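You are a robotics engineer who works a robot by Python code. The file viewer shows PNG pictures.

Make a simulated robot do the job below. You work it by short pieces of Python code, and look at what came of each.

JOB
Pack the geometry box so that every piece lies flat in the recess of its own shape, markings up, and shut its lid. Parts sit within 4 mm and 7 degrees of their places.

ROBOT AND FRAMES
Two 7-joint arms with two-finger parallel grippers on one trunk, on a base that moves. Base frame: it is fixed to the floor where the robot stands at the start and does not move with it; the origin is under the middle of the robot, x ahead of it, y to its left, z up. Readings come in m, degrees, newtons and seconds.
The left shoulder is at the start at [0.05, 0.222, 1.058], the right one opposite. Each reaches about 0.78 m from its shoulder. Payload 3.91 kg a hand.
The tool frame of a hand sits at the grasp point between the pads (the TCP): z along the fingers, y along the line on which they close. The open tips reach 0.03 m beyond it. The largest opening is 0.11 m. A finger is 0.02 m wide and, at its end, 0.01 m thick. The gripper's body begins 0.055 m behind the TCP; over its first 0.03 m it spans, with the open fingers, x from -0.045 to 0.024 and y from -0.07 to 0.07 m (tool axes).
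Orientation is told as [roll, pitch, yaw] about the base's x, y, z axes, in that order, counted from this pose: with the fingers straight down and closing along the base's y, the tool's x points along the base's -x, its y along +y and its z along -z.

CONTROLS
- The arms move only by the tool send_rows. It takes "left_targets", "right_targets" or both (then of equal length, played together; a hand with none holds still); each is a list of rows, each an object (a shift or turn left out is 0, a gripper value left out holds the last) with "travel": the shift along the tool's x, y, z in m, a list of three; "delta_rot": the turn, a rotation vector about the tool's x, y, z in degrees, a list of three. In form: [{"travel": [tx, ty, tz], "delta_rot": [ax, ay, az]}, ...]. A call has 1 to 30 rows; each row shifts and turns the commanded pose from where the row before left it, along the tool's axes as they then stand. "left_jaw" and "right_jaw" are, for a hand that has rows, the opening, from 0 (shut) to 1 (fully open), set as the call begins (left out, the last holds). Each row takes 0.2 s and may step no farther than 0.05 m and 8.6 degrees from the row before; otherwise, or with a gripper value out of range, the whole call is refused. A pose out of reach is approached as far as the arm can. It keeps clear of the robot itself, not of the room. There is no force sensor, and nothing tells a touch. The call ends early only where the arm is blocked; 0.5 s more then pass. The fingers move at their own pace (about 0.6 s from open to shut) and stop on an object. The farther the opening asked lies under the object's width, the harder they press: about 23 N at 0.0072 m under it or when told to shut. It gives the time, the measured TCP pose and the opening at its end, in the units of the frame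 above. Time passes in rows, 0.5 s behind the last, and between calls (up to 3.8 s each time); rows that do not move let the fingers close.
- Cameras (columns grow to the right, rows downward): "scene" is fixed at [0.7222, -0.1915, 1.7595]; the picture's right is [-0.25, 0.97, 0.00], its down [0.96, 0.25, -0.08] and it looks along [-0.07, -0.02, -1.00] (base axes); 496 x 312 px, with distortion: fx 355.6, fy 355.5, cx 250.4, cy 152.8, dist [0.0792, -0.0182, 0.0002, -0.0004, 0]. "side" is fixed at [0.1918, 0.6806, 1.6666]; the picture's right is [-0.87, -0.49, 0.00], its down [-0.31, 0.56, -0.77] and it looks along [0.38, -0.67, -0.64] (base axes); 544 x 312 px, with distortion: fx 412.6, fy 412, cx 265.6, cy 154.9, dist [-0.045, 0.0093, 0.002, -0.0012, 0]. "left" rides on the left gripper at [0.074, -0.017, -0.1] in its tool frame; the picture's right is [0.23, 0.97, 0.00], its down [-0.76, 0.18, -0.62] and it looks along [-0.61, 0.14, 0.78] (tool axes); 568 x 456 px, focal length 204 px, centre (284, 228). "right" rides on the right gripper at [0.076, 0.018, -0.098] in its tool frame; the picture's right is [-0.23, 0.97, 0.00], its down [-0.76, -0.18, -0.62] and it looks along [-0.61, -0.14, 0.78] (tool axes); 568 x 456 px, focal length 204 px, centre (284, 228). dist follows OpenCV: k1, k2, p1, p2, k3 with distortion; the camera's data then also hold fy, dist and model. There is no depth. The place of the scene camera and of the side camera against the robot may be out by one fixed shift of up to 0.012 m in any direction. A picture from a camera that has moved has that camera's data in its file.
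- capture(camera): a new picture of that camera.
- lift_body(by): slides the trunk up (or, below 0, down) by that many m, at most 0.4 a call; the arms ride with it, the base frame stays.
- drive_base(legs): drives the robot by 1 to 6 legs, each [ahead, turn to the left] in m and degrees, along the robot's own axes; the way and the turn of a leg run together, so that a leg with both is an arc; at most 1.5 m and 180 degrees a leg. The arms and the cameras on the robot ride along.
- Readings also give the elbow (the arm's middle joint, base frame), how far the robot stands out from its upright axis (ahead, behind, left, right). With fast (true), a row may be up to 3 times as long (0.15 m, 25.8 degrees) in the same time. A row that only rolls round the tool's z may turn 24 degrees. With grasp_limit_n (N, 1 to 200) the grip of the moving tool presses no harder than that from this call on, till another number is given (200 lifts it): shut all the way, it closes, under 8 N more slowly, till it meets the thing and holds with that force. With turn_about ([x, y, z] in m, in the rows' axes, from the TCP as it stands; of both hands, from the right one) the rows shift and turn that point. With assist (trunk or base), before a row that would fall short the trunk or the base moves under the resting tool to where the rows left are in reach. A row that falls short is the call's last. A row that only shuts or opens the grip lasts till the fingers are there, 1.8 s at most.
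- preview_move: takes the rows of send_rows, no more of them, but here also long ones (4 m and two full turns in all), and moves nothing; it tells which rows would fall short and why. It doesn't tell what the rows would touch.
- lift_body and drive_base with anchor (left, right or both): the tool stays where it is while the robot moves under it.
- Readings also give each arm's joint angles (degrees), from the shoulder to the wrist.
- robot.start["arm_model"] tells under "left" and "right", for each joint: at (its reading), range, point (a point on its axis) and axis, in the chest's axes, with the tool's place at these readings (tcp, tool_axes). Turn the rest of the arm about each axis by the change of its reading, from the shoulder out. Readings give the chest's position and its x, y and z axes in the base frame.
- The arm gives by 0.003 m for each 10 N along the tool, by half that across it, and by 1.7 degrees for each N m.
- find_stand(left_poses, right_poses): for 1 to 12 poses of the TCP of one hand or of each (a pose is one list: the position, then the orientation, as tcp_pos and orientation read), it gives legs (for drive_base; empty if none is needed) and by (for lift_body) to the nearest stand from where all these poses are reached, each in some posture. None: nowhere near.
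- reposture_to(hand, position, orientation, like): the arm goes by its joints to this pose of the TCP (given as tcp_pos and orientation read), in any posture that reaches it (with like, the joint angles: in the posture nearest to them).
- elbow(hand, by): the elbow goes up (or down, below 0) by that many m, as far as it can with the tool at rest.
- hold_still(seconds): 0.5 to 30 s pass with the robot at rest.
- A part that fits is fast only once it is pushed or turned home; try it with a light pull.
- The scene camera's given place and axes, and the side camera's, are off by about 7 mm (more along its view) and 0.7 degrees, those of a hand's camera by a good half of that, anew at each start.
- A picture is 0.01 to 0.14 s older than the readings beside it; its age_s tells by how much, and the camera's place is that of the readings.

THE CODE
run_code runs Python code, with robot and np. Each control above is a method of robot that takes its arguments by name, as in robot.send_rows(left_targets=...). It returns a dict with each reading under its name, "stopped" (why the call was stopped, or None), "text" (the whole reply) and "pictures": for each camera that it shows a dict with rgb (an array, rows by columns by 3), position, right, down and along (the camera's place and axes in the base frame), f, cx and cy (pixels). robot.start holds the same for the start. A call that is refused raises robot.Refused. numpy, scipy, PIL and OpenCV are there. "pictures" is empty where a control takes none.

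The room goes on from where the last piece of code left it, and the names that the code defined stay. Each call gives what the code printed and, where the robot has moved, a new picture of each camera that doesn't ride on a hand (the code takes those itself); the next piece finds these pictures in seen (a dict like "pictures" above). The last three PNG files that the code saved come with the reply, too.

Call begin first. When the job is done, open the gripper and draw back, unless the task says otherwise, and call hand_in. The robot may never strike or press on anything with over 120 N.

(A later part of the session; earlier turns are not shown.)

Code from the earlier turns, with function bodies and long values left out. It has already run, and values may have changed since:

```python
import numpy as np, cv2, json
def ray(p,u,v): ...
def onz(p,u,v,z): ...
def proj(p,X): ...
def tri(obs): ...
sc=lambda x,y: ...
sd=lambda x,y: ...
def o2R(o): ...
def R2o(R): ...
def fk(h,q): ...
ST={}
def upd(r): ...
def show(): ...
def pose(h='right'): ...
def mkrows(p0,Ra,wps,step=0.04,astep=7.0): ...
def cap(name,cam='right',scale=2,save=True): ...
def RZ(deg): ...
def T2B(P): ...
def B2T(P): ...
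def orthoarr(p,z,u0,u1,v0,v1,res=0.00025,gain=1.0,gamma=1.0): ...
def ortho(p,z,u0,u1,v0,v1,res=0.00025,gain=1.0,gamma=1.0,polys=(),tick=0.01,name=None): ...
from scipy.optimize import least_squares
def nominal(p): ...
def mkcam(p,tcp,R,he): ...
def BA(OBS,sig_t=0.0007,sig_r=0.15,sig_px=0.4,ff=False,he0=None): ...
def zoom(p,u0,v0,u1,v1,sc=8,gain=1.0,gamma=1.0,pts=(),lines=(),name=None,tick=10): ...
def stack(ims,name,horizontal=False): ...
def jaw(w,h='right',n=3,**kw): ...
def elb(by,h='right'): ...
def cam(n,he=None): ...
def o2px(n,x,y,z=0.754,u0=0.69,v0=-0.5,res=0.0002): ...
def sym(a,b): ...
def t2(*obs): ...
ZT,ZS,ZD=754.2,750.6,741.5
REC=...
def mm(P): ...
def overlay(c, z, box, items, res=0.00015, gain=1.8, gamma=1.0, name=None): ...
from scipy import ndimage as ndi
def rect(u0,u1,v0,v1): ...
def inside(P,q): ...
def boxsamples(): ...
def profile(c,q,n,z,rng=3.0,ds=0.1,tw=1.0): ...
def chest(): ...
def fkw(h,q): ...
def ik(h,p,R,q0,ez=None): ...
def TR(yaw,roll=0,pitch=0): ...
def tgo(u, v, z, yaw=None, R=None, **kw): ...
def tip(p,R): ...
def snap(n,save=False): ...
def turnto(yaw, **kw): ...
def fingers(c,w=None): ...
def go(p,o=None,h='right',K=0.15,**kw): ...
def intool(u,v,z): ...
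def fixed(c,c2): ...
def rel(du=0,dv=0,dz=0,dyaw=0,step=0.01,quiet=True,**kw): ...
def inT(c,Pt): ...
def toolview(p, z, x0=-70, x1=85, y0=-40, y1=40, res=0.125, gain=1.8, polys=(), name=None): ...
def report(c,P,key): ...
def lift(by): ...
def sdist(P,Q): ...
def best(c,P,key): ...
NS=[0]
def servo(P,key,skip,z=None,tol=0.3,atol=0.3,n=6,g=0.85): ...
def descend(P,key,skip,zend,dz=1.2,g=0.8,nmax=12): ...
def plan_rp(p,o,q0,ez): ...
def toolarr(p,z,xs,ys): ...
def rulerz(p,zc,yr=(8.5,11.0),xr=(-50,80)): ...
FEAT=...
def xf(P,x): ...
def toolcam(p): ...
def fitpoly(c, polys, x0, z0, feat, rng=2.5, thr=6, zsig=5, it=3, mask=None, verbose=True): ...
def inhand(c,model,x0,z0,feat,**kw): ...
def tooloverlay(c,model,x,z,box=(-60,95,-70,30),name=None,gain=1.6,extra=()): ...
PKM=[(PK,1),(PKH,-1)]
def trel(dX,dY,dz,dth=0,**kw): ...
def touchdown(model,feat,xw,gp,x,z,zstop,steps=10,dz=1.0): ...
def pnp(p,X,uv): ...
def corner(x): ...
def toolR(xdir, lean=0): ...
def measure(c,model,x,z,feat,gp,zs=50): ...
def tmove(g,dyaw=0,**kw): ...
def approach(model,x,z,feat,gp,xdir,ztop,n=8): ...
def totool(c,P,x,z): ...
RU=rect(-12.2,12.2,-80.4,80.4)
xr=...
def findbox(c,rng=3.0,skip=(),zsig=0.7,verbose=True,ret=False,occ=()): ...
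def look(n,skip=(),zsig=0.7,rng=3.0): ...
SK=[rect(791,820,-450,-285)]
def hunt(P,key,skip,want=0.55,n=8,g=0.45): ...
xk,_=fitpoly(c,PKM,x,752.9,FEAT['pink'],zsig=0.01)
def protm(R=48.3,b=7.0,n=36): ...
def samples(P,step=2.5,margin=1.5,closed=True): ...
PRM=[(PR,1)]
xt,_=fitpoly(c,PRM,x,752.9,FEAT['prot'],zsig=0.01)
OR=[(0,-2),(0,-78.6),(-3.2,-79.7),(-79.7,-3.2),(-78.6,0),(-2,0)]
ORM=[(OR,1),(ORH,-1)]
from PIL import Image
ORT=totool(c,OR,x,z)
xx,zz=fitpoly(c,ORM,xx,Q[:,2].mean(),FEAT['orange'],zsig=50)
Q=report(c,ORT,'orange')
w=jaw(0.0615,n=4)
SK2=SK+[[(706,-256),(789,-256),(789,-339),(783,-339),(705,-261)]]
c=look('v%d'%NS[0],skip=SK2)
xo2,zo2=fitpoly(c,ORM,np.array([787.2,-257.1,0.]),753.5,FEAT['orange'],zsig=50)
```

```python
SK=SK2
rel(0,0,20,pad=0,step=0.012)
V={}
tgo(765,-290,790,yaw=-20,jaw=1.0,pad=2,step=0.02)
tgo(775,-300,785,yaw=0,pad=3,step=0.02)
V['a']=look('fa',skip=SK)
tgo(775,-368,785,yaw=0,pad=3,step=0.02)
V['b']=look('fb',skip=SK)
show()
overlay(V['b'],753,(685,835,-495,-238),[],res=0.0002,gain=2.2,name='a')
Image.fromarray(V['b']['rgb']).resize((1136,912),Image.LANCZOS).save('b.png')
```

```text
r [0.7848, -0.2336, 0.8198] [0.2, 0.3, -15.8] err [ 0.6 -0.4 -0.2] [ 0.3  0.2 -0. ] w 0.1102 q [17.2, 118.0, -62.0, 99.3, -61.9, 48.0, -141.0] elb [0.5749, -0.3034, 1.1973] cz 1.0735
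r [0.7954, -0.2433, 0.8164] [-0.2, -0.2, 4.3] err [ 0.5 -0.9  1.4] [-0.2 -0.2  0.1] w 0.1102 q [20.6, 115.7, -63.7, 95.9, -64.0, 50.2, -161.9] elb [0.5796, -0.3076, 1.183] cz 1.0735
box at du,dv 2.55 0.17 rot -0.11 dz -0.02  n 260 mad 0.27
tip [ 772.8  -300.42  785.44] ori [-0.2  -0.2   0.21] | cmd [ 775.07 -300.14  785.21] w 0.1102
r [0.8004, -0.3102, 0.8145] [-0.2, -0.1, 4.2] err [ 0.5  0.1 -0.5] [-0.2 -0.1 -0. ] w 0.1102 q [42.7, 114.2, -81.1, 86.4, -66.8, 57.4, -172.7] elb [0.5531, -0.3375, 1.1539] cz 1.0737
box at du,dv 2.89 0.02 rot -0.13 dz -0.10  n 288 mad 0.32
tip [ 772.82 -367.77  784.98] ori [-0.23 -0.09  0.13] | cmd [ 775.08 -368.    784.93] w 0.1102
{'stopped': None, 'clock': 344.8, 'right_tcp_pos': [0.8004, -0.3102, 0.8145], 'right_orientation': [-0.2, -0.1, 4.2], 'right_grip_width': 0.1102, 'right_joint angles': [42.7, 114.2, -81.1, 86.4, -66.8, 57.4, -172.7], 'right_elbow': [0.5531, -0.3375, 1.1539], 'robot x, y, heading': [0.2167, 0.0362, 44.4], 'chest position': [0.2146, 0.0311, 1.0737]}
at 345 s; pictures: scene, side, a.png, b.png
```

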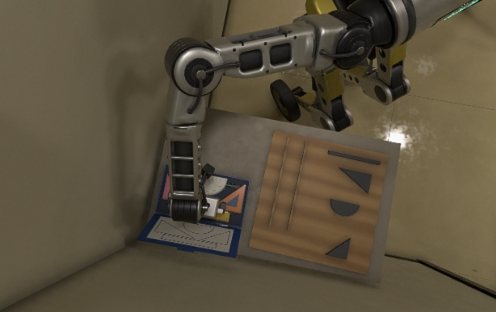

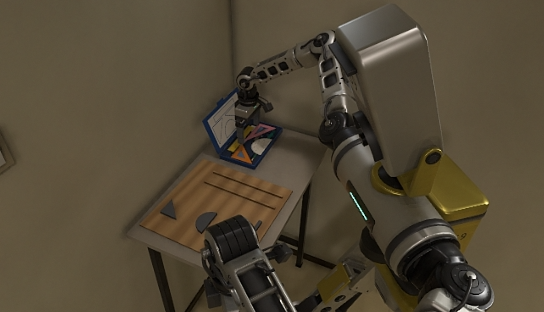

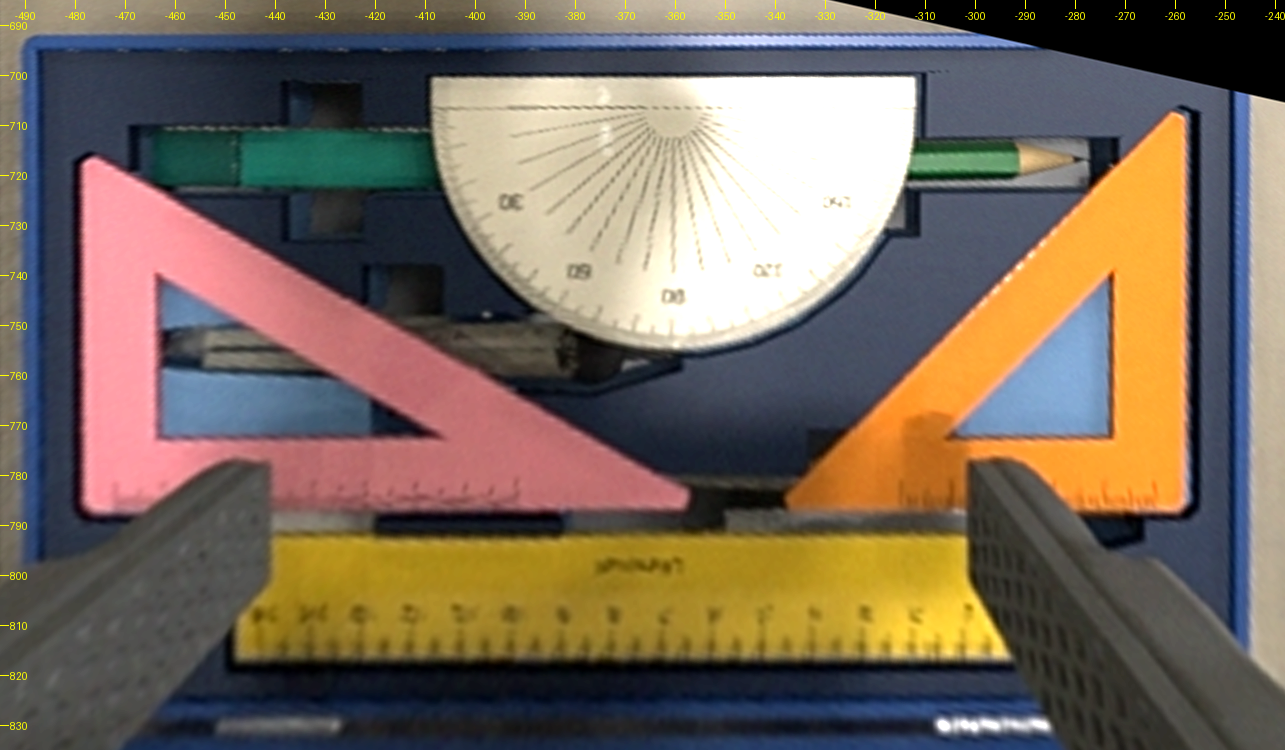

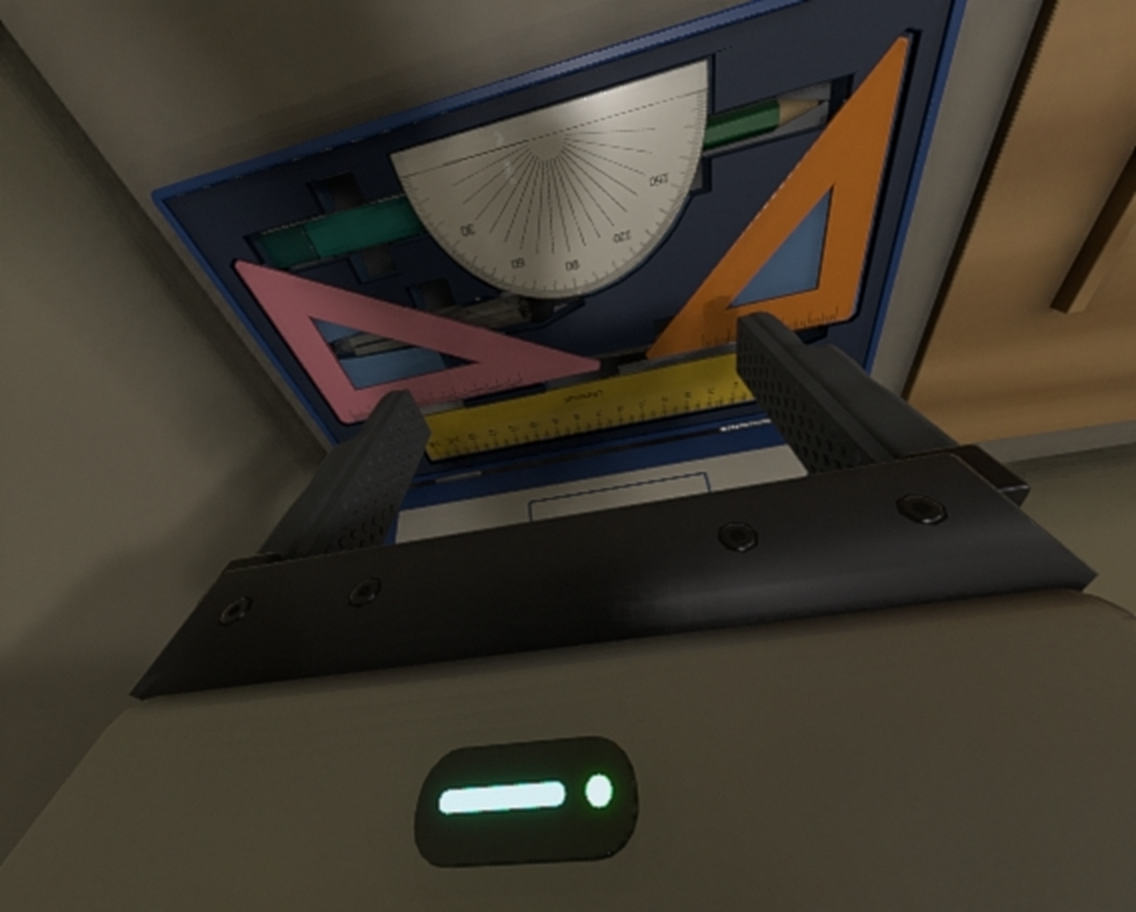

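```python
tgo(735,-368,790,yaw=0,pad=3,step=0.02)
V['c']=look('fc',skip=SK)
tgo(755,-368,795,yaw=-45,pad=0,step=0.02)
tgo(757,-400,785,yaw=-90,pad=3,step=0.02)
V['d']=look('fd',skip=SK)
tgo(757,-340,785,yaw=-90,pad=3,step=0.02)
V['e']=look('fe',skip=SK)
tgo(757,-280,785,yaw=-90,pad=3,step=0.02)
V['f']=look('ff',skip=SK)
print(FEAT.keys(),xk,xt,xr)
overlay(V['d'],753,(685,835,-495,-300),[],res=0.00018,gain=2.2,name='a')
overlay(V['e'],753,(685,835,-495,-238),[],res=0.0002,gain=2.2,name='b')
overlay(V['c'],753,(685,835,-495,-238),[],res=0.0002,gain=2.2,name='c')
```

```text
r [0.7599, -0.3117, 0.8189] [-0.2, -0.2, 4.2] err [-0.1  1.5 -1.1] [-0.2 -0.2 -0. ] w 0.1102 q [43.9, 121.6, -85.0, 96.6, -67.6, 53.6, -170.9] elb [0.5237, -0.3468, 1.1721] cz 1.0715
box at du,dv 3.50 0.35 rot -0.16 dz 0.66  n 305 mad 0.34
tip [ 731.55 -367.4   789.1 ] ori [-0.19 -0.2   0.2 ] | cmd [ 735.   -367.78  789.84] w 0.1102
r [0.7809, -0.3111, 0.8235] [0.1, 0.0, -40.9] err [ 1.   0.6 -1.5] [ 0.1 -0.1 -0.1] w 0.1102 q [36.5, 119.3, -79.6, 91.8, -61.9, 53.6, -129.1] elb [0.5443, -0.3366, 1.1748] cz 1.0715
r [0.7833, -0.3432, 0.8139] [0.0, 0.0, -86.1] err [-1.   0.3 -1.1] [-0.   0.  -0.3] w 0.1102 q [32.1, 118.0, -82.0, 85.5, -54.6, 50.7, -92.9] elb [0.5532, -0.3294, 1.1774] cz 1.0719
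box at du,dv 3.37 -0.47 rot -0.18 dz 1.00  n 295 mad 0.11
tip [ 753.31 -399.19  783.22] ori [-4.000e-02  1.000e-02 -9.014e+01] | cmd [ 756.86 -399.95  784.84] w 0.1102
r [0.7788, -0.284, 0.8143] [0.0, -0.1, -86.0] err [-1.1 -0.4 -0.7] [-0.1 -0.  -0.2] w 0.1102 q [26.8, 118.7, -73.6, 95.3, -60.6, 48.6, -79.6] elb [0.5586, -0.32, 1.1858] cz 1.0719
box at du,dv 2.40 -0.50 rot -0.13 dz 0.47  n 229 mad 0.11
tip [ 753.79 -339.61  784.22] ori [-1.000e-02 -1.000e-01 -9.007e+01] | cmd [ 756.84 -340.04  784.9 ] w 0.1102
r [0.7754, -0.2238, 0.814] [0.0, -0.1, -86.0] err [-0.1  0.  -1. ] [-0.1 -0.  -0.2] w 0.1102 q [21.7, 117.6, -64.2, 102.7, -67.2, 48.7, -65.8] elb [0.5717, -0.3138, 1.1865] cz 1.0719
box at du,dv 2.85 0.17 rot -0.17 dz -0.14  n 97 mad 0.11
tip [ 753.7  -280.41  784.09] ori [-6.000e-02 -1.100e-01 -9.006e+01] | cmd [ 756.99 -280.    784.85] w 0.1102
dict_keys(['pink', 'orange', 'prot', 'ruler']) [ 7.87356803e+02 -4.77967001e+02  2.51263282e-01] [ 7.06389364e+02 -3.60452596e+02  3.79479296e-03] [ 8.04449352e+02 -3.66788411e+02 -1.30920216e-01]
at 353 s; pictures: scene, side, a.png, b.png, c.png
```

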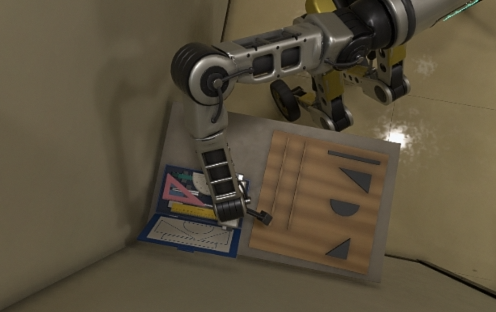

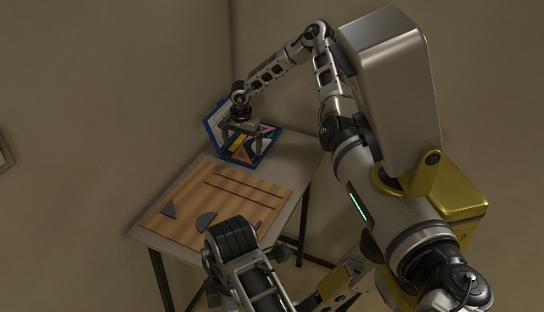

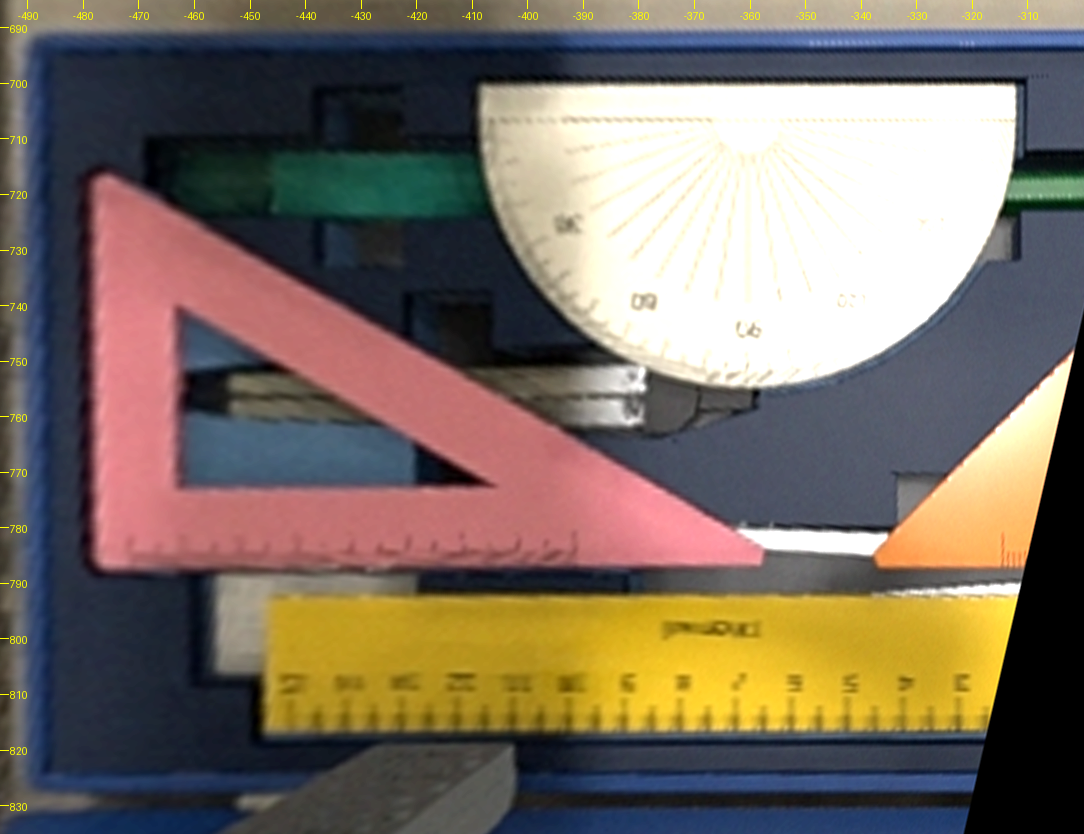

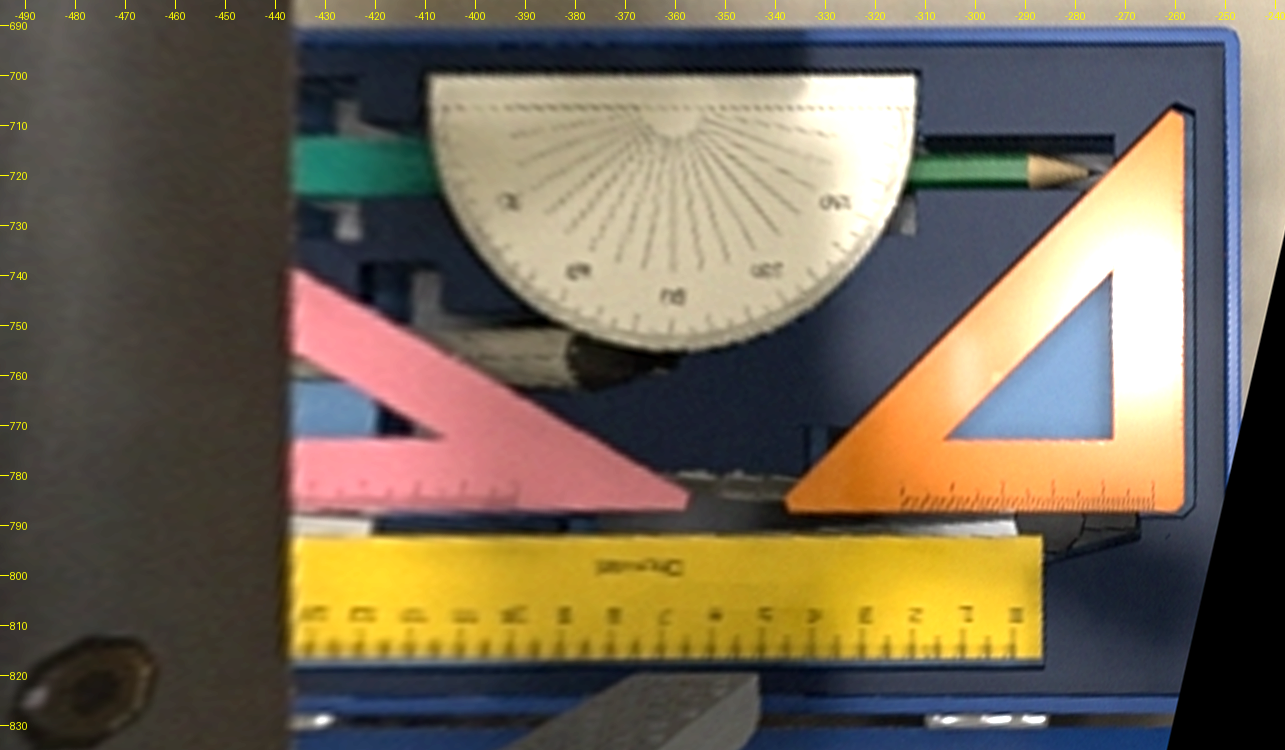

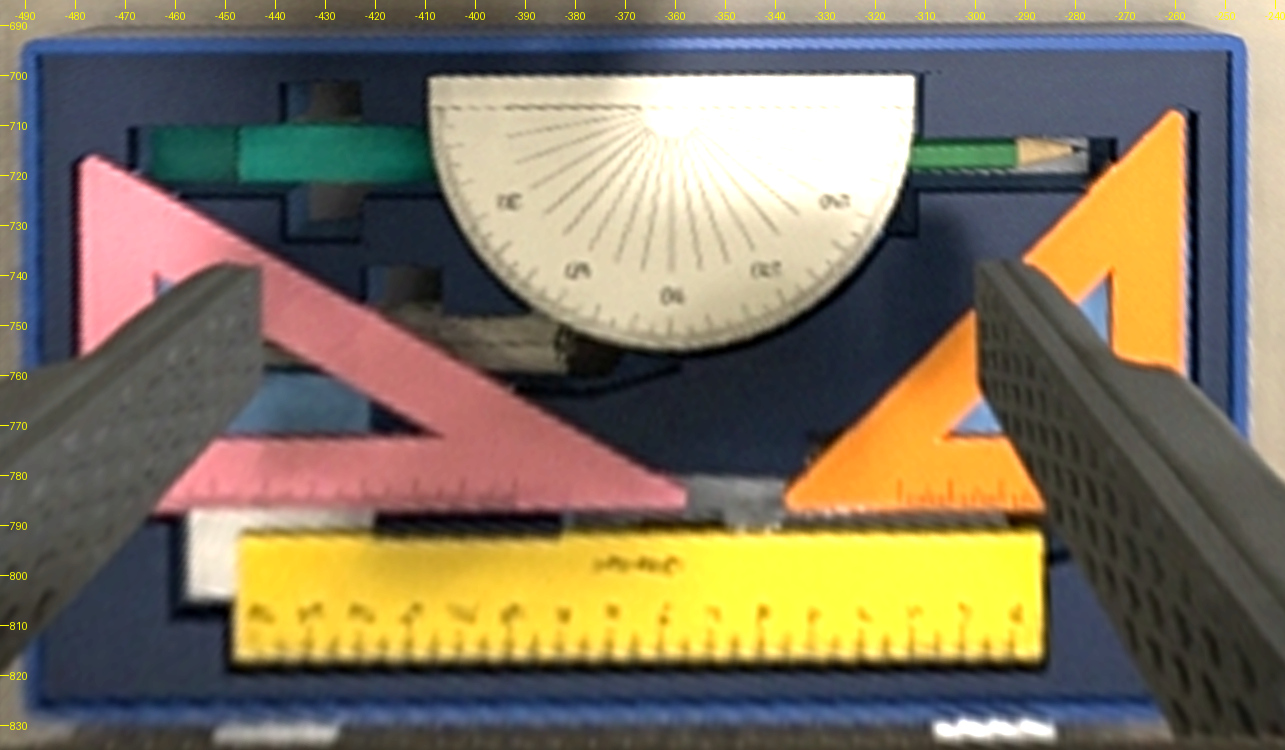

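```python
def jointfit(views,polys,x0,feat,z0=753.,rng=2.0,thr=6):
    x=np.array(x0,float);cen=xf(polys[0][0],x).mean(0)
    S=[(q,n*s) for j,(P,s) in enumerate(polys) for q,n,i in samples(P,step=2,margin=2)]
    A=[];b=[]
    for c in views:
        o=B2T(c['position'])*1000
        for q0,n0 in S:
            q=xf([q0],x)[0];n=RZ(x[2])[:2,:2]@n0
            s,v=profile(c,q,n,z0,rng+1)
            if v is None: continue
            g=-ndi.gaussian_filter1d(feat(v),3,order=1)*10
            i=np.argmax(np.where(np.abs(s)<=rng,g,-1e9))
            if g[i]<thr or abs(s[i])>rng-.15: continue
            k=np.dot(n,q-o[:2])/(o[2]-z0)
            A.append([n[0],n[1],-n[0]*(q[1]-x[1])+n[1]*(q[0]-x[0]),k,k*(q[0]-cen[0]),k*(q[1]-cen[1]),1]);b.append(s[i])
    A=np.array(A);b=np.array(b)
    d=least_squares(lambda d:(A@d-b)/0.25,np.zeros(7),loss='soft_l1',x_scale=[1,1,.01,1,.01,.01,1]).x
    C=xf(polys[0][0],x)
    print('n',len(b),'mad %.2f'%np.median(abs(b-A@d)),'pose',(x+[d[0],d[1],np.degrees(d[2])]).round(2),'z %.2f'%(z0+d[3]),'tilt',np.degrees(d[4:6]).round(2),'grow %.2f'%d[6],'corner z range',(z0+d[3]+(C-cen)@d[4:6]).min().round(1),(z0+d[3]+(C-cen)@d[4:6]).max().round(1))
vs=list(V.values())
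for nm,M,x0 in [('orange',ORM,xo2),('pink',PKM,xk),('prot',PRM,xt),('ruler',[(RU,1)],xr)]:
    print(nm,end=' ');jointfit(vs,M,x0,FEAT[nm])
print(REC['ruler'])
```

```text
orange n 860 mad 0.11 pose [ 7.8722e+02 -2.5808e+02  4.0000e-02] z 753.36 tilt [0.21 0.65] grow -0.07 corner z range 752.9 753.8
pink n 988 mad 0.20 pose [ 7.8713e+02 -4.7803e+02  7.0000e-02] z 752.93 tilt [-0.16 -0.3 ] grow 0.19 corner z range 752.4 753.3
prot n 491 mad 0.09 pose [ 7.0661e+02 -3.6041e+02  6.0000e-02] z 752.99 tilt [-0.32 -0.12] grow 0.05 corner z range 752.9 753.3
ruler n 869 mad 0.17 pose [ 8.0444e+02 -3.6688e+02 -9.0000e-02] z 752.68 tilt [ 1.66 -0.3 ] grow -0.14 corner z range 751.9 753.5
[(792.3, -449.1), (792.3, -285.8), (818.8, -285.8), (818.8, -449.1)]
at 353 s; pictures: none, as the robot has not moved
```

```python
print(robot.start['arm_model']['right'])
show()
```

```text
{'at': [-28.8, 132.43, 34.23, 120.65, -58.66, 70.63, -131.81], 'range': [[-66.0, 170.0], [-23.0, 147.0], [-147.0, 147.0], [2.0, 144.0], [-164.0, 164.0], [-115.0, 115.0], [-172.0, 172.0]], 'point': [[0.05, -0.1578, 0.0], [0.05, -0.2222, 0.0], [0.079, -0.2881, 0.0528], [0.1652, -0.4343, 0.1752], [0.2383, -0.3784, 0.1546], [0.3616, -0.2408, 0.0897], [0.3616, -0.2407, 0.0347]], 'axis': [[0.0, -1.0, 0.0], [-0.8763, 0.0, 0.4818], [0.325, -0.7382, 0.5912], [-0.1989, 0.5578, 0.8058], [0.6297, 0.7028, -0.331], [-0.7449, 0.6672, -0.0003], [0.0006, 0.0003, -1.0]], 'slides': [False, False, False, False, False, False, False], 'tcp': [0.3617, -0.2407, -0.1003], 'tool_axes': [[-1.0, 0.0007, -0.0006], [0.0007, 1.0, 0.0003], [0.0006, 0.0003, -1.0]]}
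{'stopped': None, 'clock': 352.8, 'right_tcp_pos': [0.7754, -0.2238, 0.814], 'right_orientation': [0.0, -0.1, -86.0], 'right_grip_width': 0.1102, 'right_joint angles': [21.7, 117.6, -64.2, 102.7, -67.2, 48.7, -65.8], 'right_elbow': [0.5717, -0.3138, 1.1865], 'robot x, y, heading': [0.2167, 0.0362, 44.4], 'chest position': [0.2146, 0.0305, 1.0719]}
at 353 s; pictures: none, as the robot has not moved
```

```python
def RL(th):
    a=np.radians(th);Z=np.array([np.sin(a),0,-np.cos(a)]);X=np.array([0,1.,0])
    return RZ(4.2)@np.stack([X,np.cross(Z,X),Z],1)
HG=np.array([831.3,757.]);RT=144.
def tabpos(al,r=RT):  # al: opening angle of the lid, 0 = shut
    a=np.radians(al);return HG+r*np.array([-np.cos(a),np.sin(a)])
q=np.array(ST['right_joint angles'])
for al,th in [(113,35),(100,35),(90,35),(75,35),(60,38),(45,42),(30,45),(15,45),(0,45),(0,20),(0,0)]:
    u,z_=tabpos(al);R=RL(th);p=T2B([u,-368,z_])/1000-R[:,2]*0.02
    q,e,el=ik('right',p,R,q);print(al,th,round(u),round(z_),q,e,el)
print(ST['trunk travel left (down, up)'])
```

```text
113 35 888 890 [ 37.  121.8 -72.7  89.7 -68.   27.4 -79.8] 0.0 [ 0.534 -0.336  1.188]
100 35 856 899 [ 38.2 128.  -75.6  97.1 -68.   25.2 -78.8] 0.0 [ 0.508 -0.339  1.207]
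90 35 831 901 [ 39.1 132.4 -78.2 102.5 -68.3  22.9 -78.3] 0.0 [ 0.488 -0.339  1.219]
75 35 794 896 [ 39.9 138.  -82.9 109.9 -69.7  18.5 -77.7] 0.0 [ 0.462 -0.338  1.233]
60 38 759 882 [ 34.9 142.2 -89.9 117.3 -71.9   4.  -75.9] 0.0 [ 0.455 -0.324  1.255]
45 42 729 859 [ 28.1 141.5 -98.2 122.6 -64.5 -14.5 -84.8] 0.0 [ 0.471 -0.31   1.265]
30 45 707 829 [  28.7  137.  -106.9  124.5  -61.9  -26.9  -92. ] 0.0 [ 0.485 -0.32   1.249]
15 45 692 794 [  29.9  130.7 -113.   123.3  -60.4  -33.7  -95.8] 0.0 [ 0.504 -0.33   1.224]
0 45 687 757 [  31.7  122.9 -118.1  119.8  -58.5  -39.5  -97.9] 0.0 [ 0.527 -0.338  1.192]
0 20 687 757 [ 21.  127.1 -97.1 115.  -53.   -1.5 -92.5] 0.0 [ 0.538 -0.313  1.224]
0 0 687 757 [ 17.2 123.1 -84.8 103.6 -48.5  29.4 -92.1] 0.0 [ 0.559 -0.307  1.211]
[-0.316, 0.167]
at 353 s; pictures: none, as the robot has not moved
```

```python
tgo(770,-290,860,R=RL(10),jaw=0.034/0.11,step=0.025)
tgo(840,-290,905,R=RL(35),step=0.02,pad=3)
c=snap('l1');Image.fromarray(c['rgb']).resize((1136,912),Image.LANCZOS).save('a.png')
tgo(850,-368,915,R=RL(35),step=0.02,pad=3)
c=snap('l2');Image.fromarray(c['rgb']).resize((1136,912),Image.LANCZOS).save('b.png')
```

```text
r [0.7839, -0.2329, 0.8895] [10.0, 0.1, -86.0] err [-0.1  0.3 -0. ] [ 0.1  0.  -0.2] w 0.0858 q [27.9, 129.9, -64.1, 109.1, -65.4, 46.0, -67.4] elb [0.5214, -0.3143, 1.2322] cz 1.0719
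r [0.8416, -0.23, 0.9291] [35.3, 0.1, -85.9] err [-0.2 -1.  -0.5] [ 0.1 -0.3 -0.1] w 0.047 q [27.2, 134.0, -65.7, 112.9, -87.9, 21.4, -47.4] elb [0.507, -0.3122, 1.2475] cz 1.0738
r [0.855, -0.3064, 0.939] [35.2, 0.1, -85.9] err [-2.5 -0.4 -0.6] [ 0.1 -0.2 -0.1] w 0.0339 q [43.3, 131.8, -75.6, 100.2, -70.0, 29.2, -78.2] elb [0.4833, -0.3453, 1.2152] cz 1.0738
at 358 s; pictures: scene, side, a.png, b.png
```

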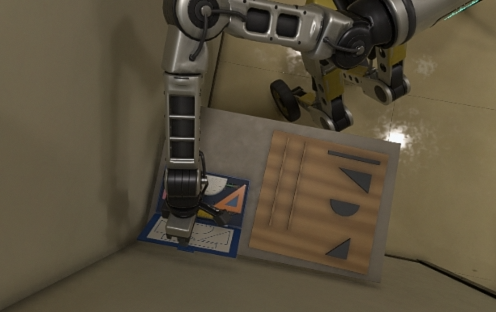

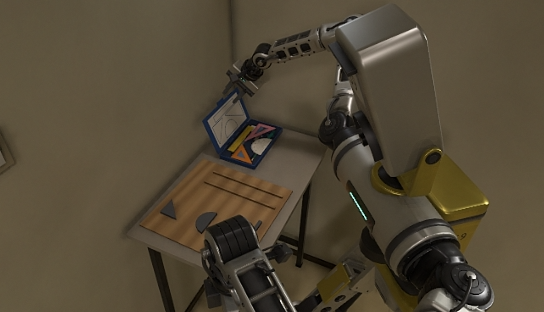

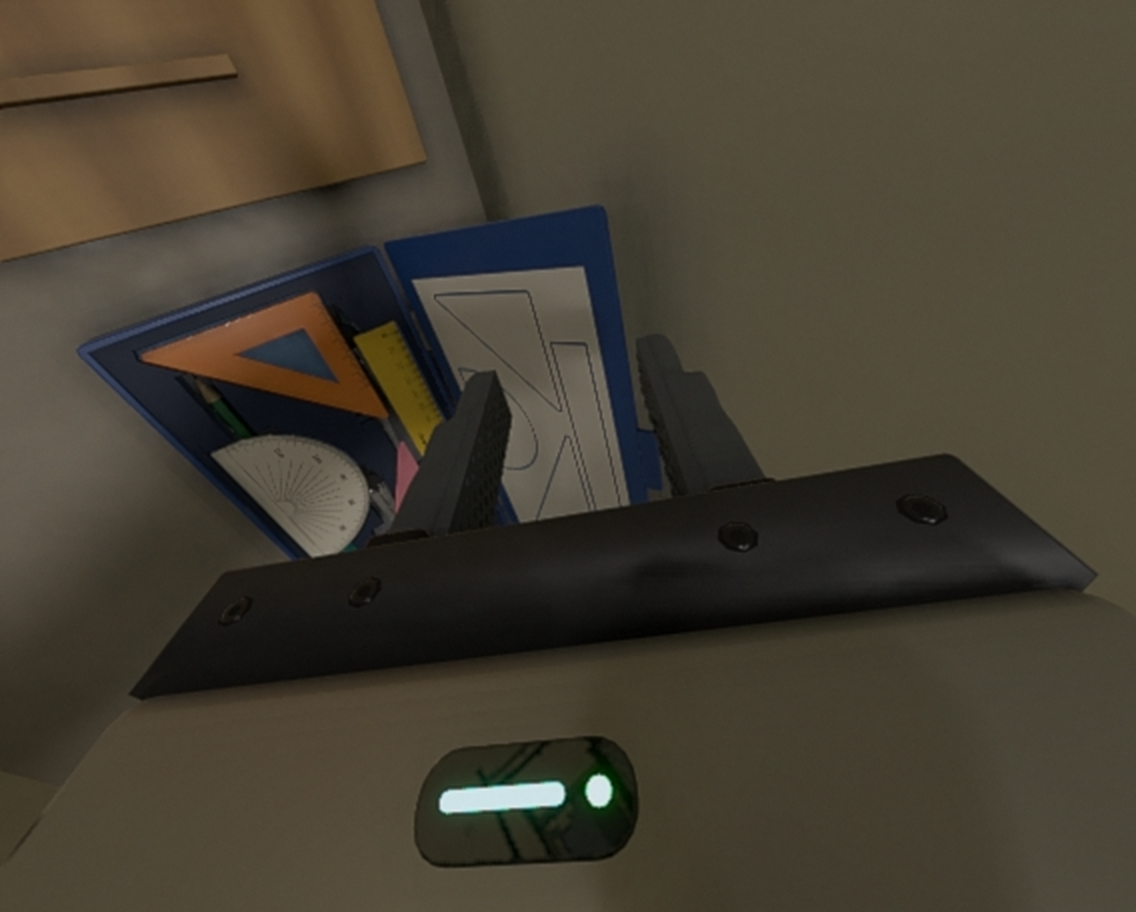

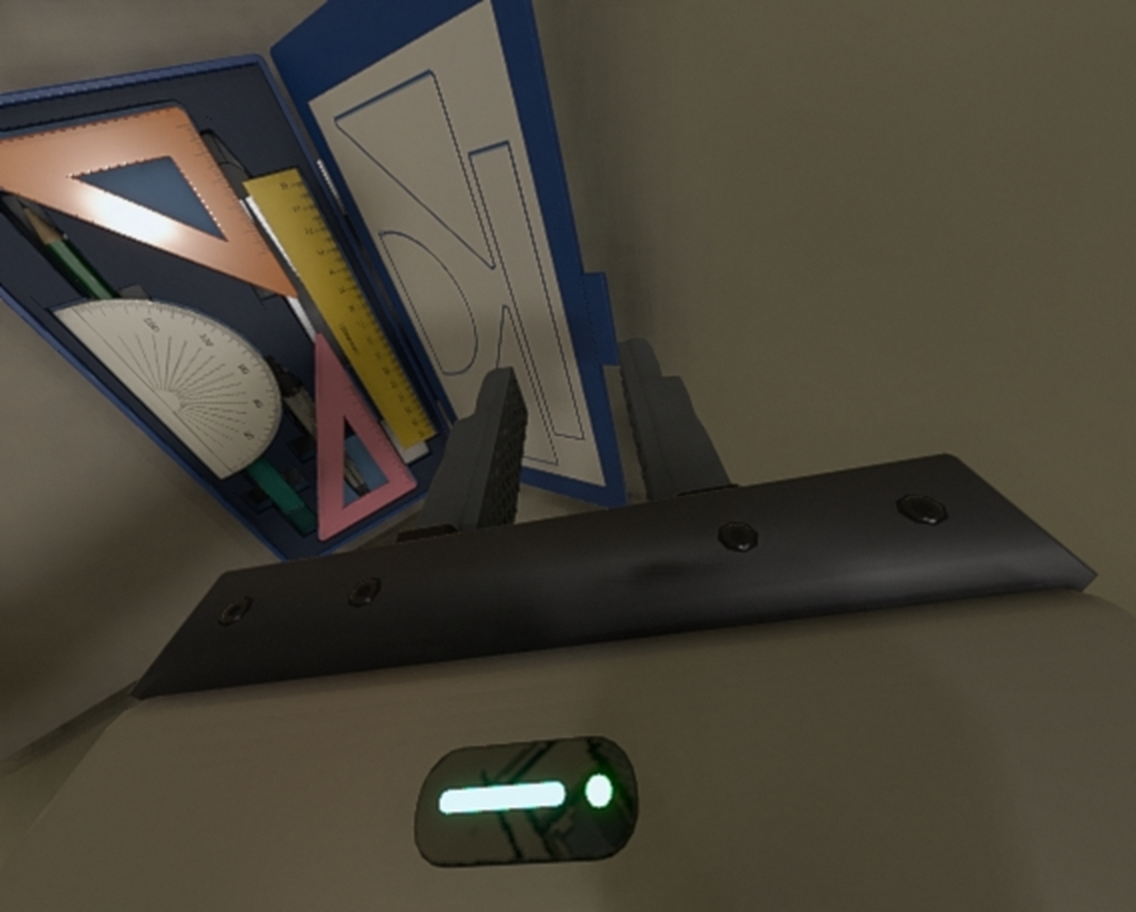

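```python
print('near base',t2(('l1',636,431),('l2',584,272)))
print('near tip',t2(('l1',653,430),('l2',605,272)))
print('far base',t2(('l1',647,489),('l2',603,366)))
print('far tip',t2(('l1',662,489),('l2',619,365)))
print('hinge corner',t2(('l1',385,243),('l2',270,50)))
print('card top near',t2(('l1',584,267),('l2',492,-1)))
def onv(n,px,py,v):
    o,d=ray(cam(n),px/2-.25,py/2-.25);o=B2T(o)*1000;d=B2T(d);return (o+d*(v-o[1])/d[1]).round(1)
print(onv('l1',604,207,-246.9),onv('l1',385,243,-246.9),onv('l2',605,272,-348),onv('l2',619,365,-388))
I1=zoom(cam('l1'),290,90,350,255,sc=6,gain=2.5);I2=zoom(cam('l2'),270,110,330,275,sc=6,gain=2.5)
I=Image.new('RGB',(720,990));I.paste(I1,(0,0));I.paste(I2,(360,0));I.save('a.png')
```

```text
near base (array([ 881.6, -345.9,  885.6]), [0.0011, 0.0011])
near tip (array([ 888.8, -347.9,  889.6]), [0.0009, 0.0009])
far base (array([ 882.6, -387.2,  885.3]), [0.0007, 0.0007])
far tip (array([ 887.6, -387.3,  891.4]), [0.0003, 0.0003])
hinge corner (array([ 832.7, -248.1,  762.8]), [0.0001, 0.0001])
card top near (array([ 877.8, -267.7,  872.8]), [0.0005, 0.0005])
[ 875.8 -246.9  892.7] [ 829.7 -246.9  776. ] [ 890.  -348.   889.6] [ 888.7 -388.   890.3]
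at 358 s; pictures: a.png
```

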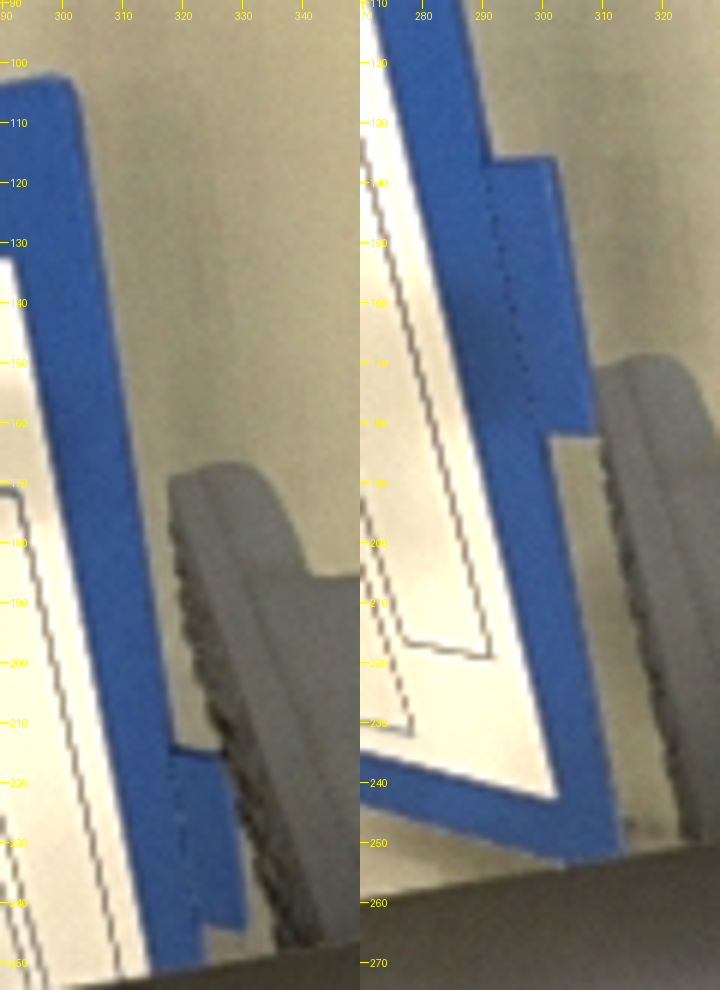

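```python
def dn(th):
    a=np.radians(th);return np.array([np.sin(a),-np.cos(a)]),np.array([np.cos(a),np.sin(a)])
VL=-368.
def mid2tcp(M,th):
    R=RL(th);return T2B([M[0],VL,M[1]])/1000-R[:,2]*0.03185,R
def sidepic(n,name,gain=2.3):
    c=snap(n);I=Image.fromarray(np.clip(c['rgb']*gain*0.8,0,255).astype(np.uint8)).resize((1136,912),Image.LANCZOS);I.save(name+'.png');return c
W=26.;th=27;d,nb=dn(th);TAB=np.array([888.5,890.3])
U=TAB+4*nb+9*d;M0=U-W/2*nb;print(U,M0,U+10*nb)
print(jaw(W/1000,n=4))
go(*mid2tcp(M0-22*d,th),step=0.01,pad=2)
c=sidepic('l3','a')
tt=lambda c,P:(c['R'].T@(T2B(P)-c['tcp']*1000)).round(1)
print('tab in tool',tt(c,[TAB[0],-368,TAB[1]]))
go(*mid2tcp(M0-11*d,th),step=0.005,pad=2)
c=sidepic('l4','b');print('tab in tool',tt(c,[TAB[0],-368,TAB[1]]),c['w'])
```

```text
[896.14994059 884.09690328] [884.56685578 878.19502678] [905.06000584 888.63680828]
0.0259
r [0.883, -0.3049, 0.9264] [27.0, -0.1, -85.8] err [-1.8 -0.9  0.2] [-0.1 -0.   0. ] w 0.0259 q [39.6, 122.8, -68.8, 88.2, -66.6, 42.1, -82.1] elb [0.5261, -0.337, 1.1903] cz 1.0738
tab in tool [ 0.4  9.9 45.7]
r [0.8883, -0.3029, 0.9154] [27.0, -0.1, -85.8] err [-1.4  0.8 -1. ] [-0.1 -0.   0. ] w 0.0259 q [39.1, 121.1, -69.2, 87.0, -67.0, 41.1, -81.9] elb [0.5316, -0.341, 1.188] cz 1.0738
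tab in tool [-0.2  9.8 33.8] 0.0259
at 362 s; pictures: scene, side, a.png, b.png
```

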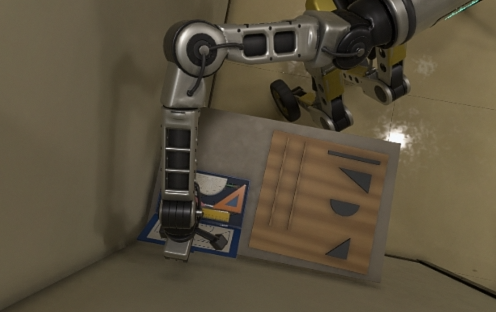

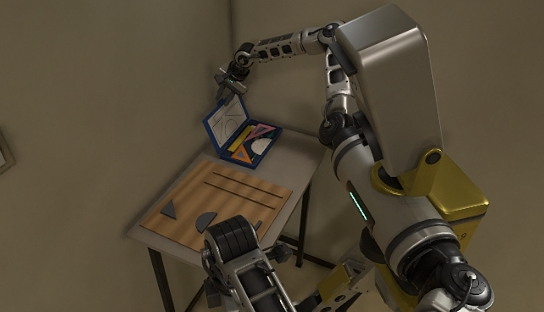

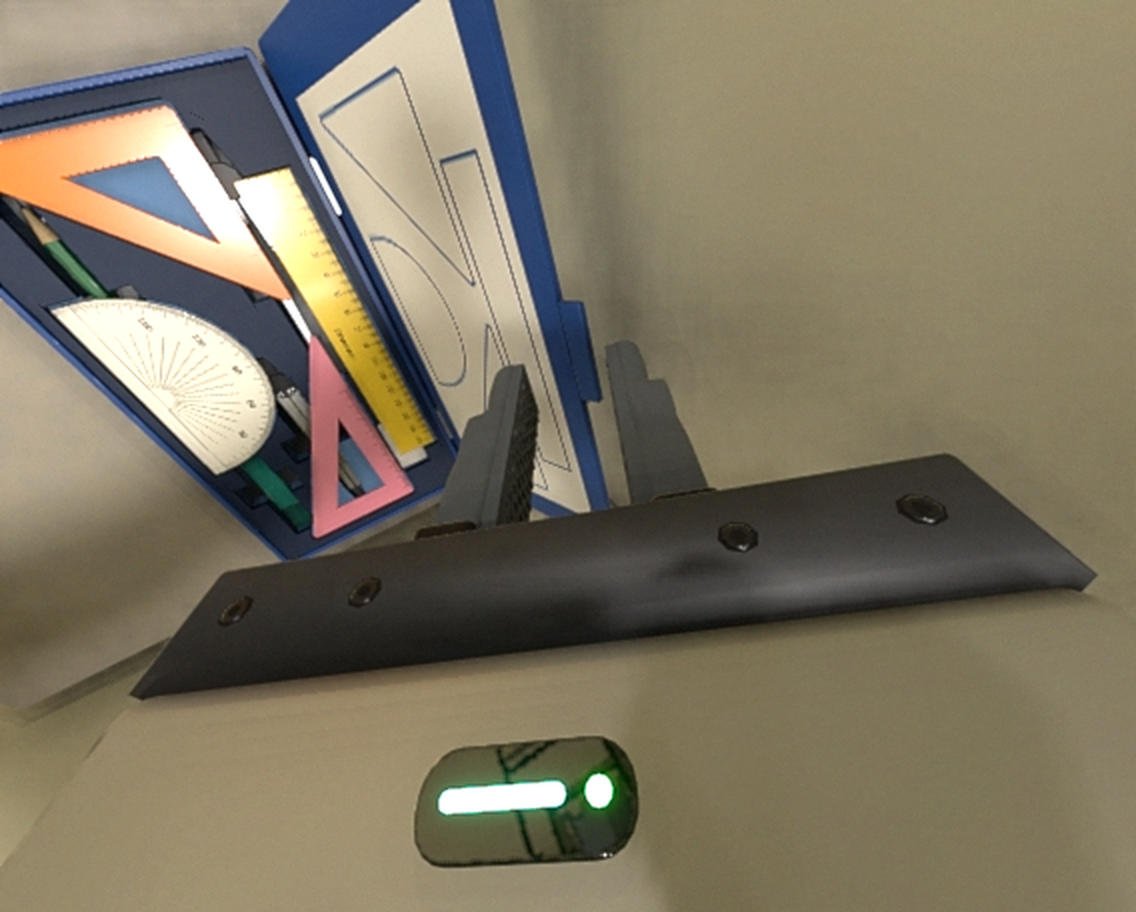

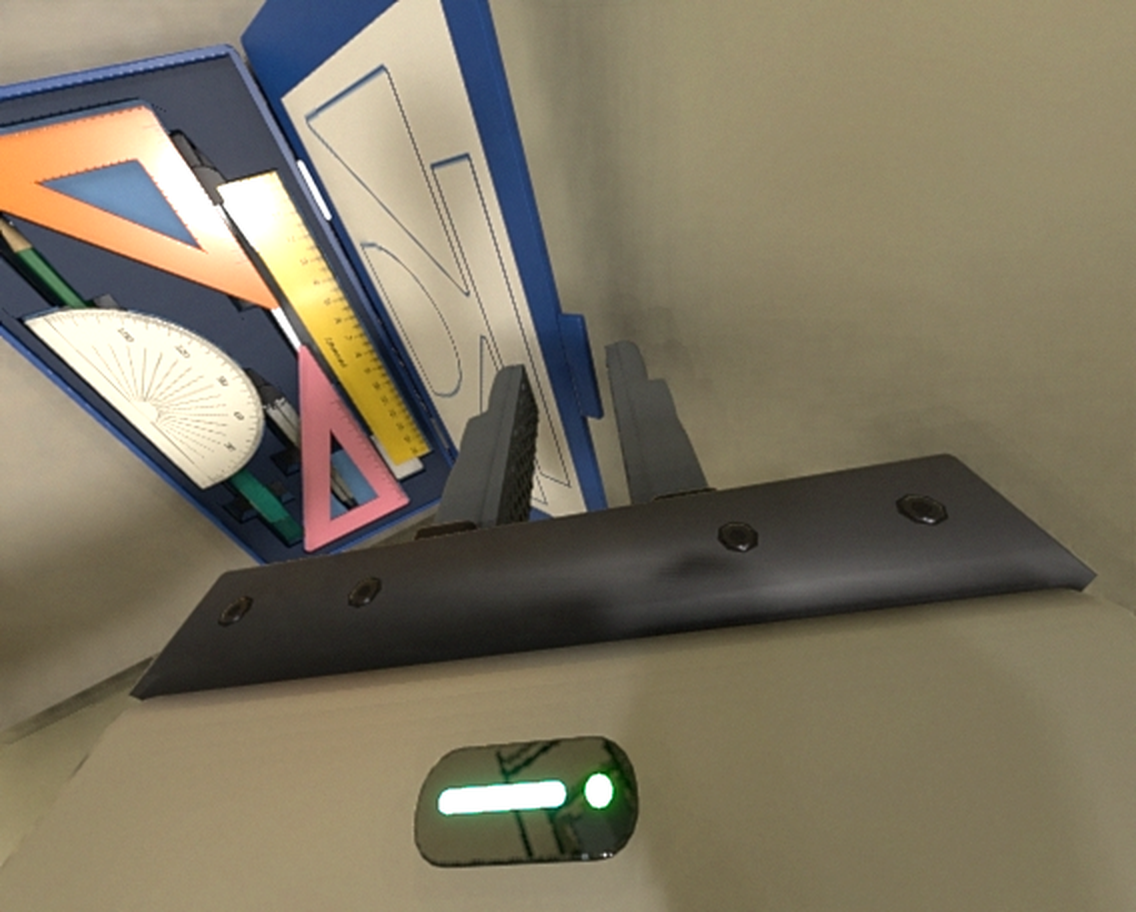

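```python
M1=M0-2*nb
go(*mid2tcp(M1,th),step=0.004,pad=2)
c=sidepic('l5','a');print('tab in tool',tt(c,[TAB[0],-368,TAB[1]]))
pol=lambda M:(np.degrees(np.arctan2(M[1]-HG[1],-(M[0]-HG[0]))),np.linalg.norm(M-HG))
print(pol(M1),pol(M1+13*nb),pol(M1-13*nb))
def swing(L,pad=2,step=0.006):
    wp=[mid2tcp(tabpos(al,r),th) for al,r,th in L]
    go(*wp[-1],via=wp[:-1],step=step,astep=2,pad=pad)
swing([(111,129.5,27),(108,129,27),(104,129,27),(100,129,27)],step=0.004)
c=sidepic('l6','b')
```

```text
r [0.8938, -0.3026, 0.9059] [27.0, -0.1, -85.8] err [0.9 0.8 0.2] [-0.1 -0.   0. ] w 0.0259 q [38.9, 119.6, -70.0, 86.0, -67.4, 40.0, -81.9] elb [0.5402, -0.3365, 1.1794] cz 1.0738
tab in tool [-0.4 10.7 22.6]
(np.float64(113.17172473529341), np.float64(130.8421278289963)) (np.float64(116.55541235404841), np.float64(141.07163992663328)) (np.float64(109.23065213613538), np.float64(121.14502564302482))
r [0.8645, -0.3055, 0.9126] [27.1, -0.1, -85.8] err [0.6 0.  0.2] [-0.1 -0.1  0. ] w 0.0261 q [40.2, 125.4, -73.2, 93.2, -66.9, 37.5, -81.0] elb [0.514, -0.3406, 1.1976] cz 1.0738
at 365 s; pictures: scene, side, a.png, b.png
```

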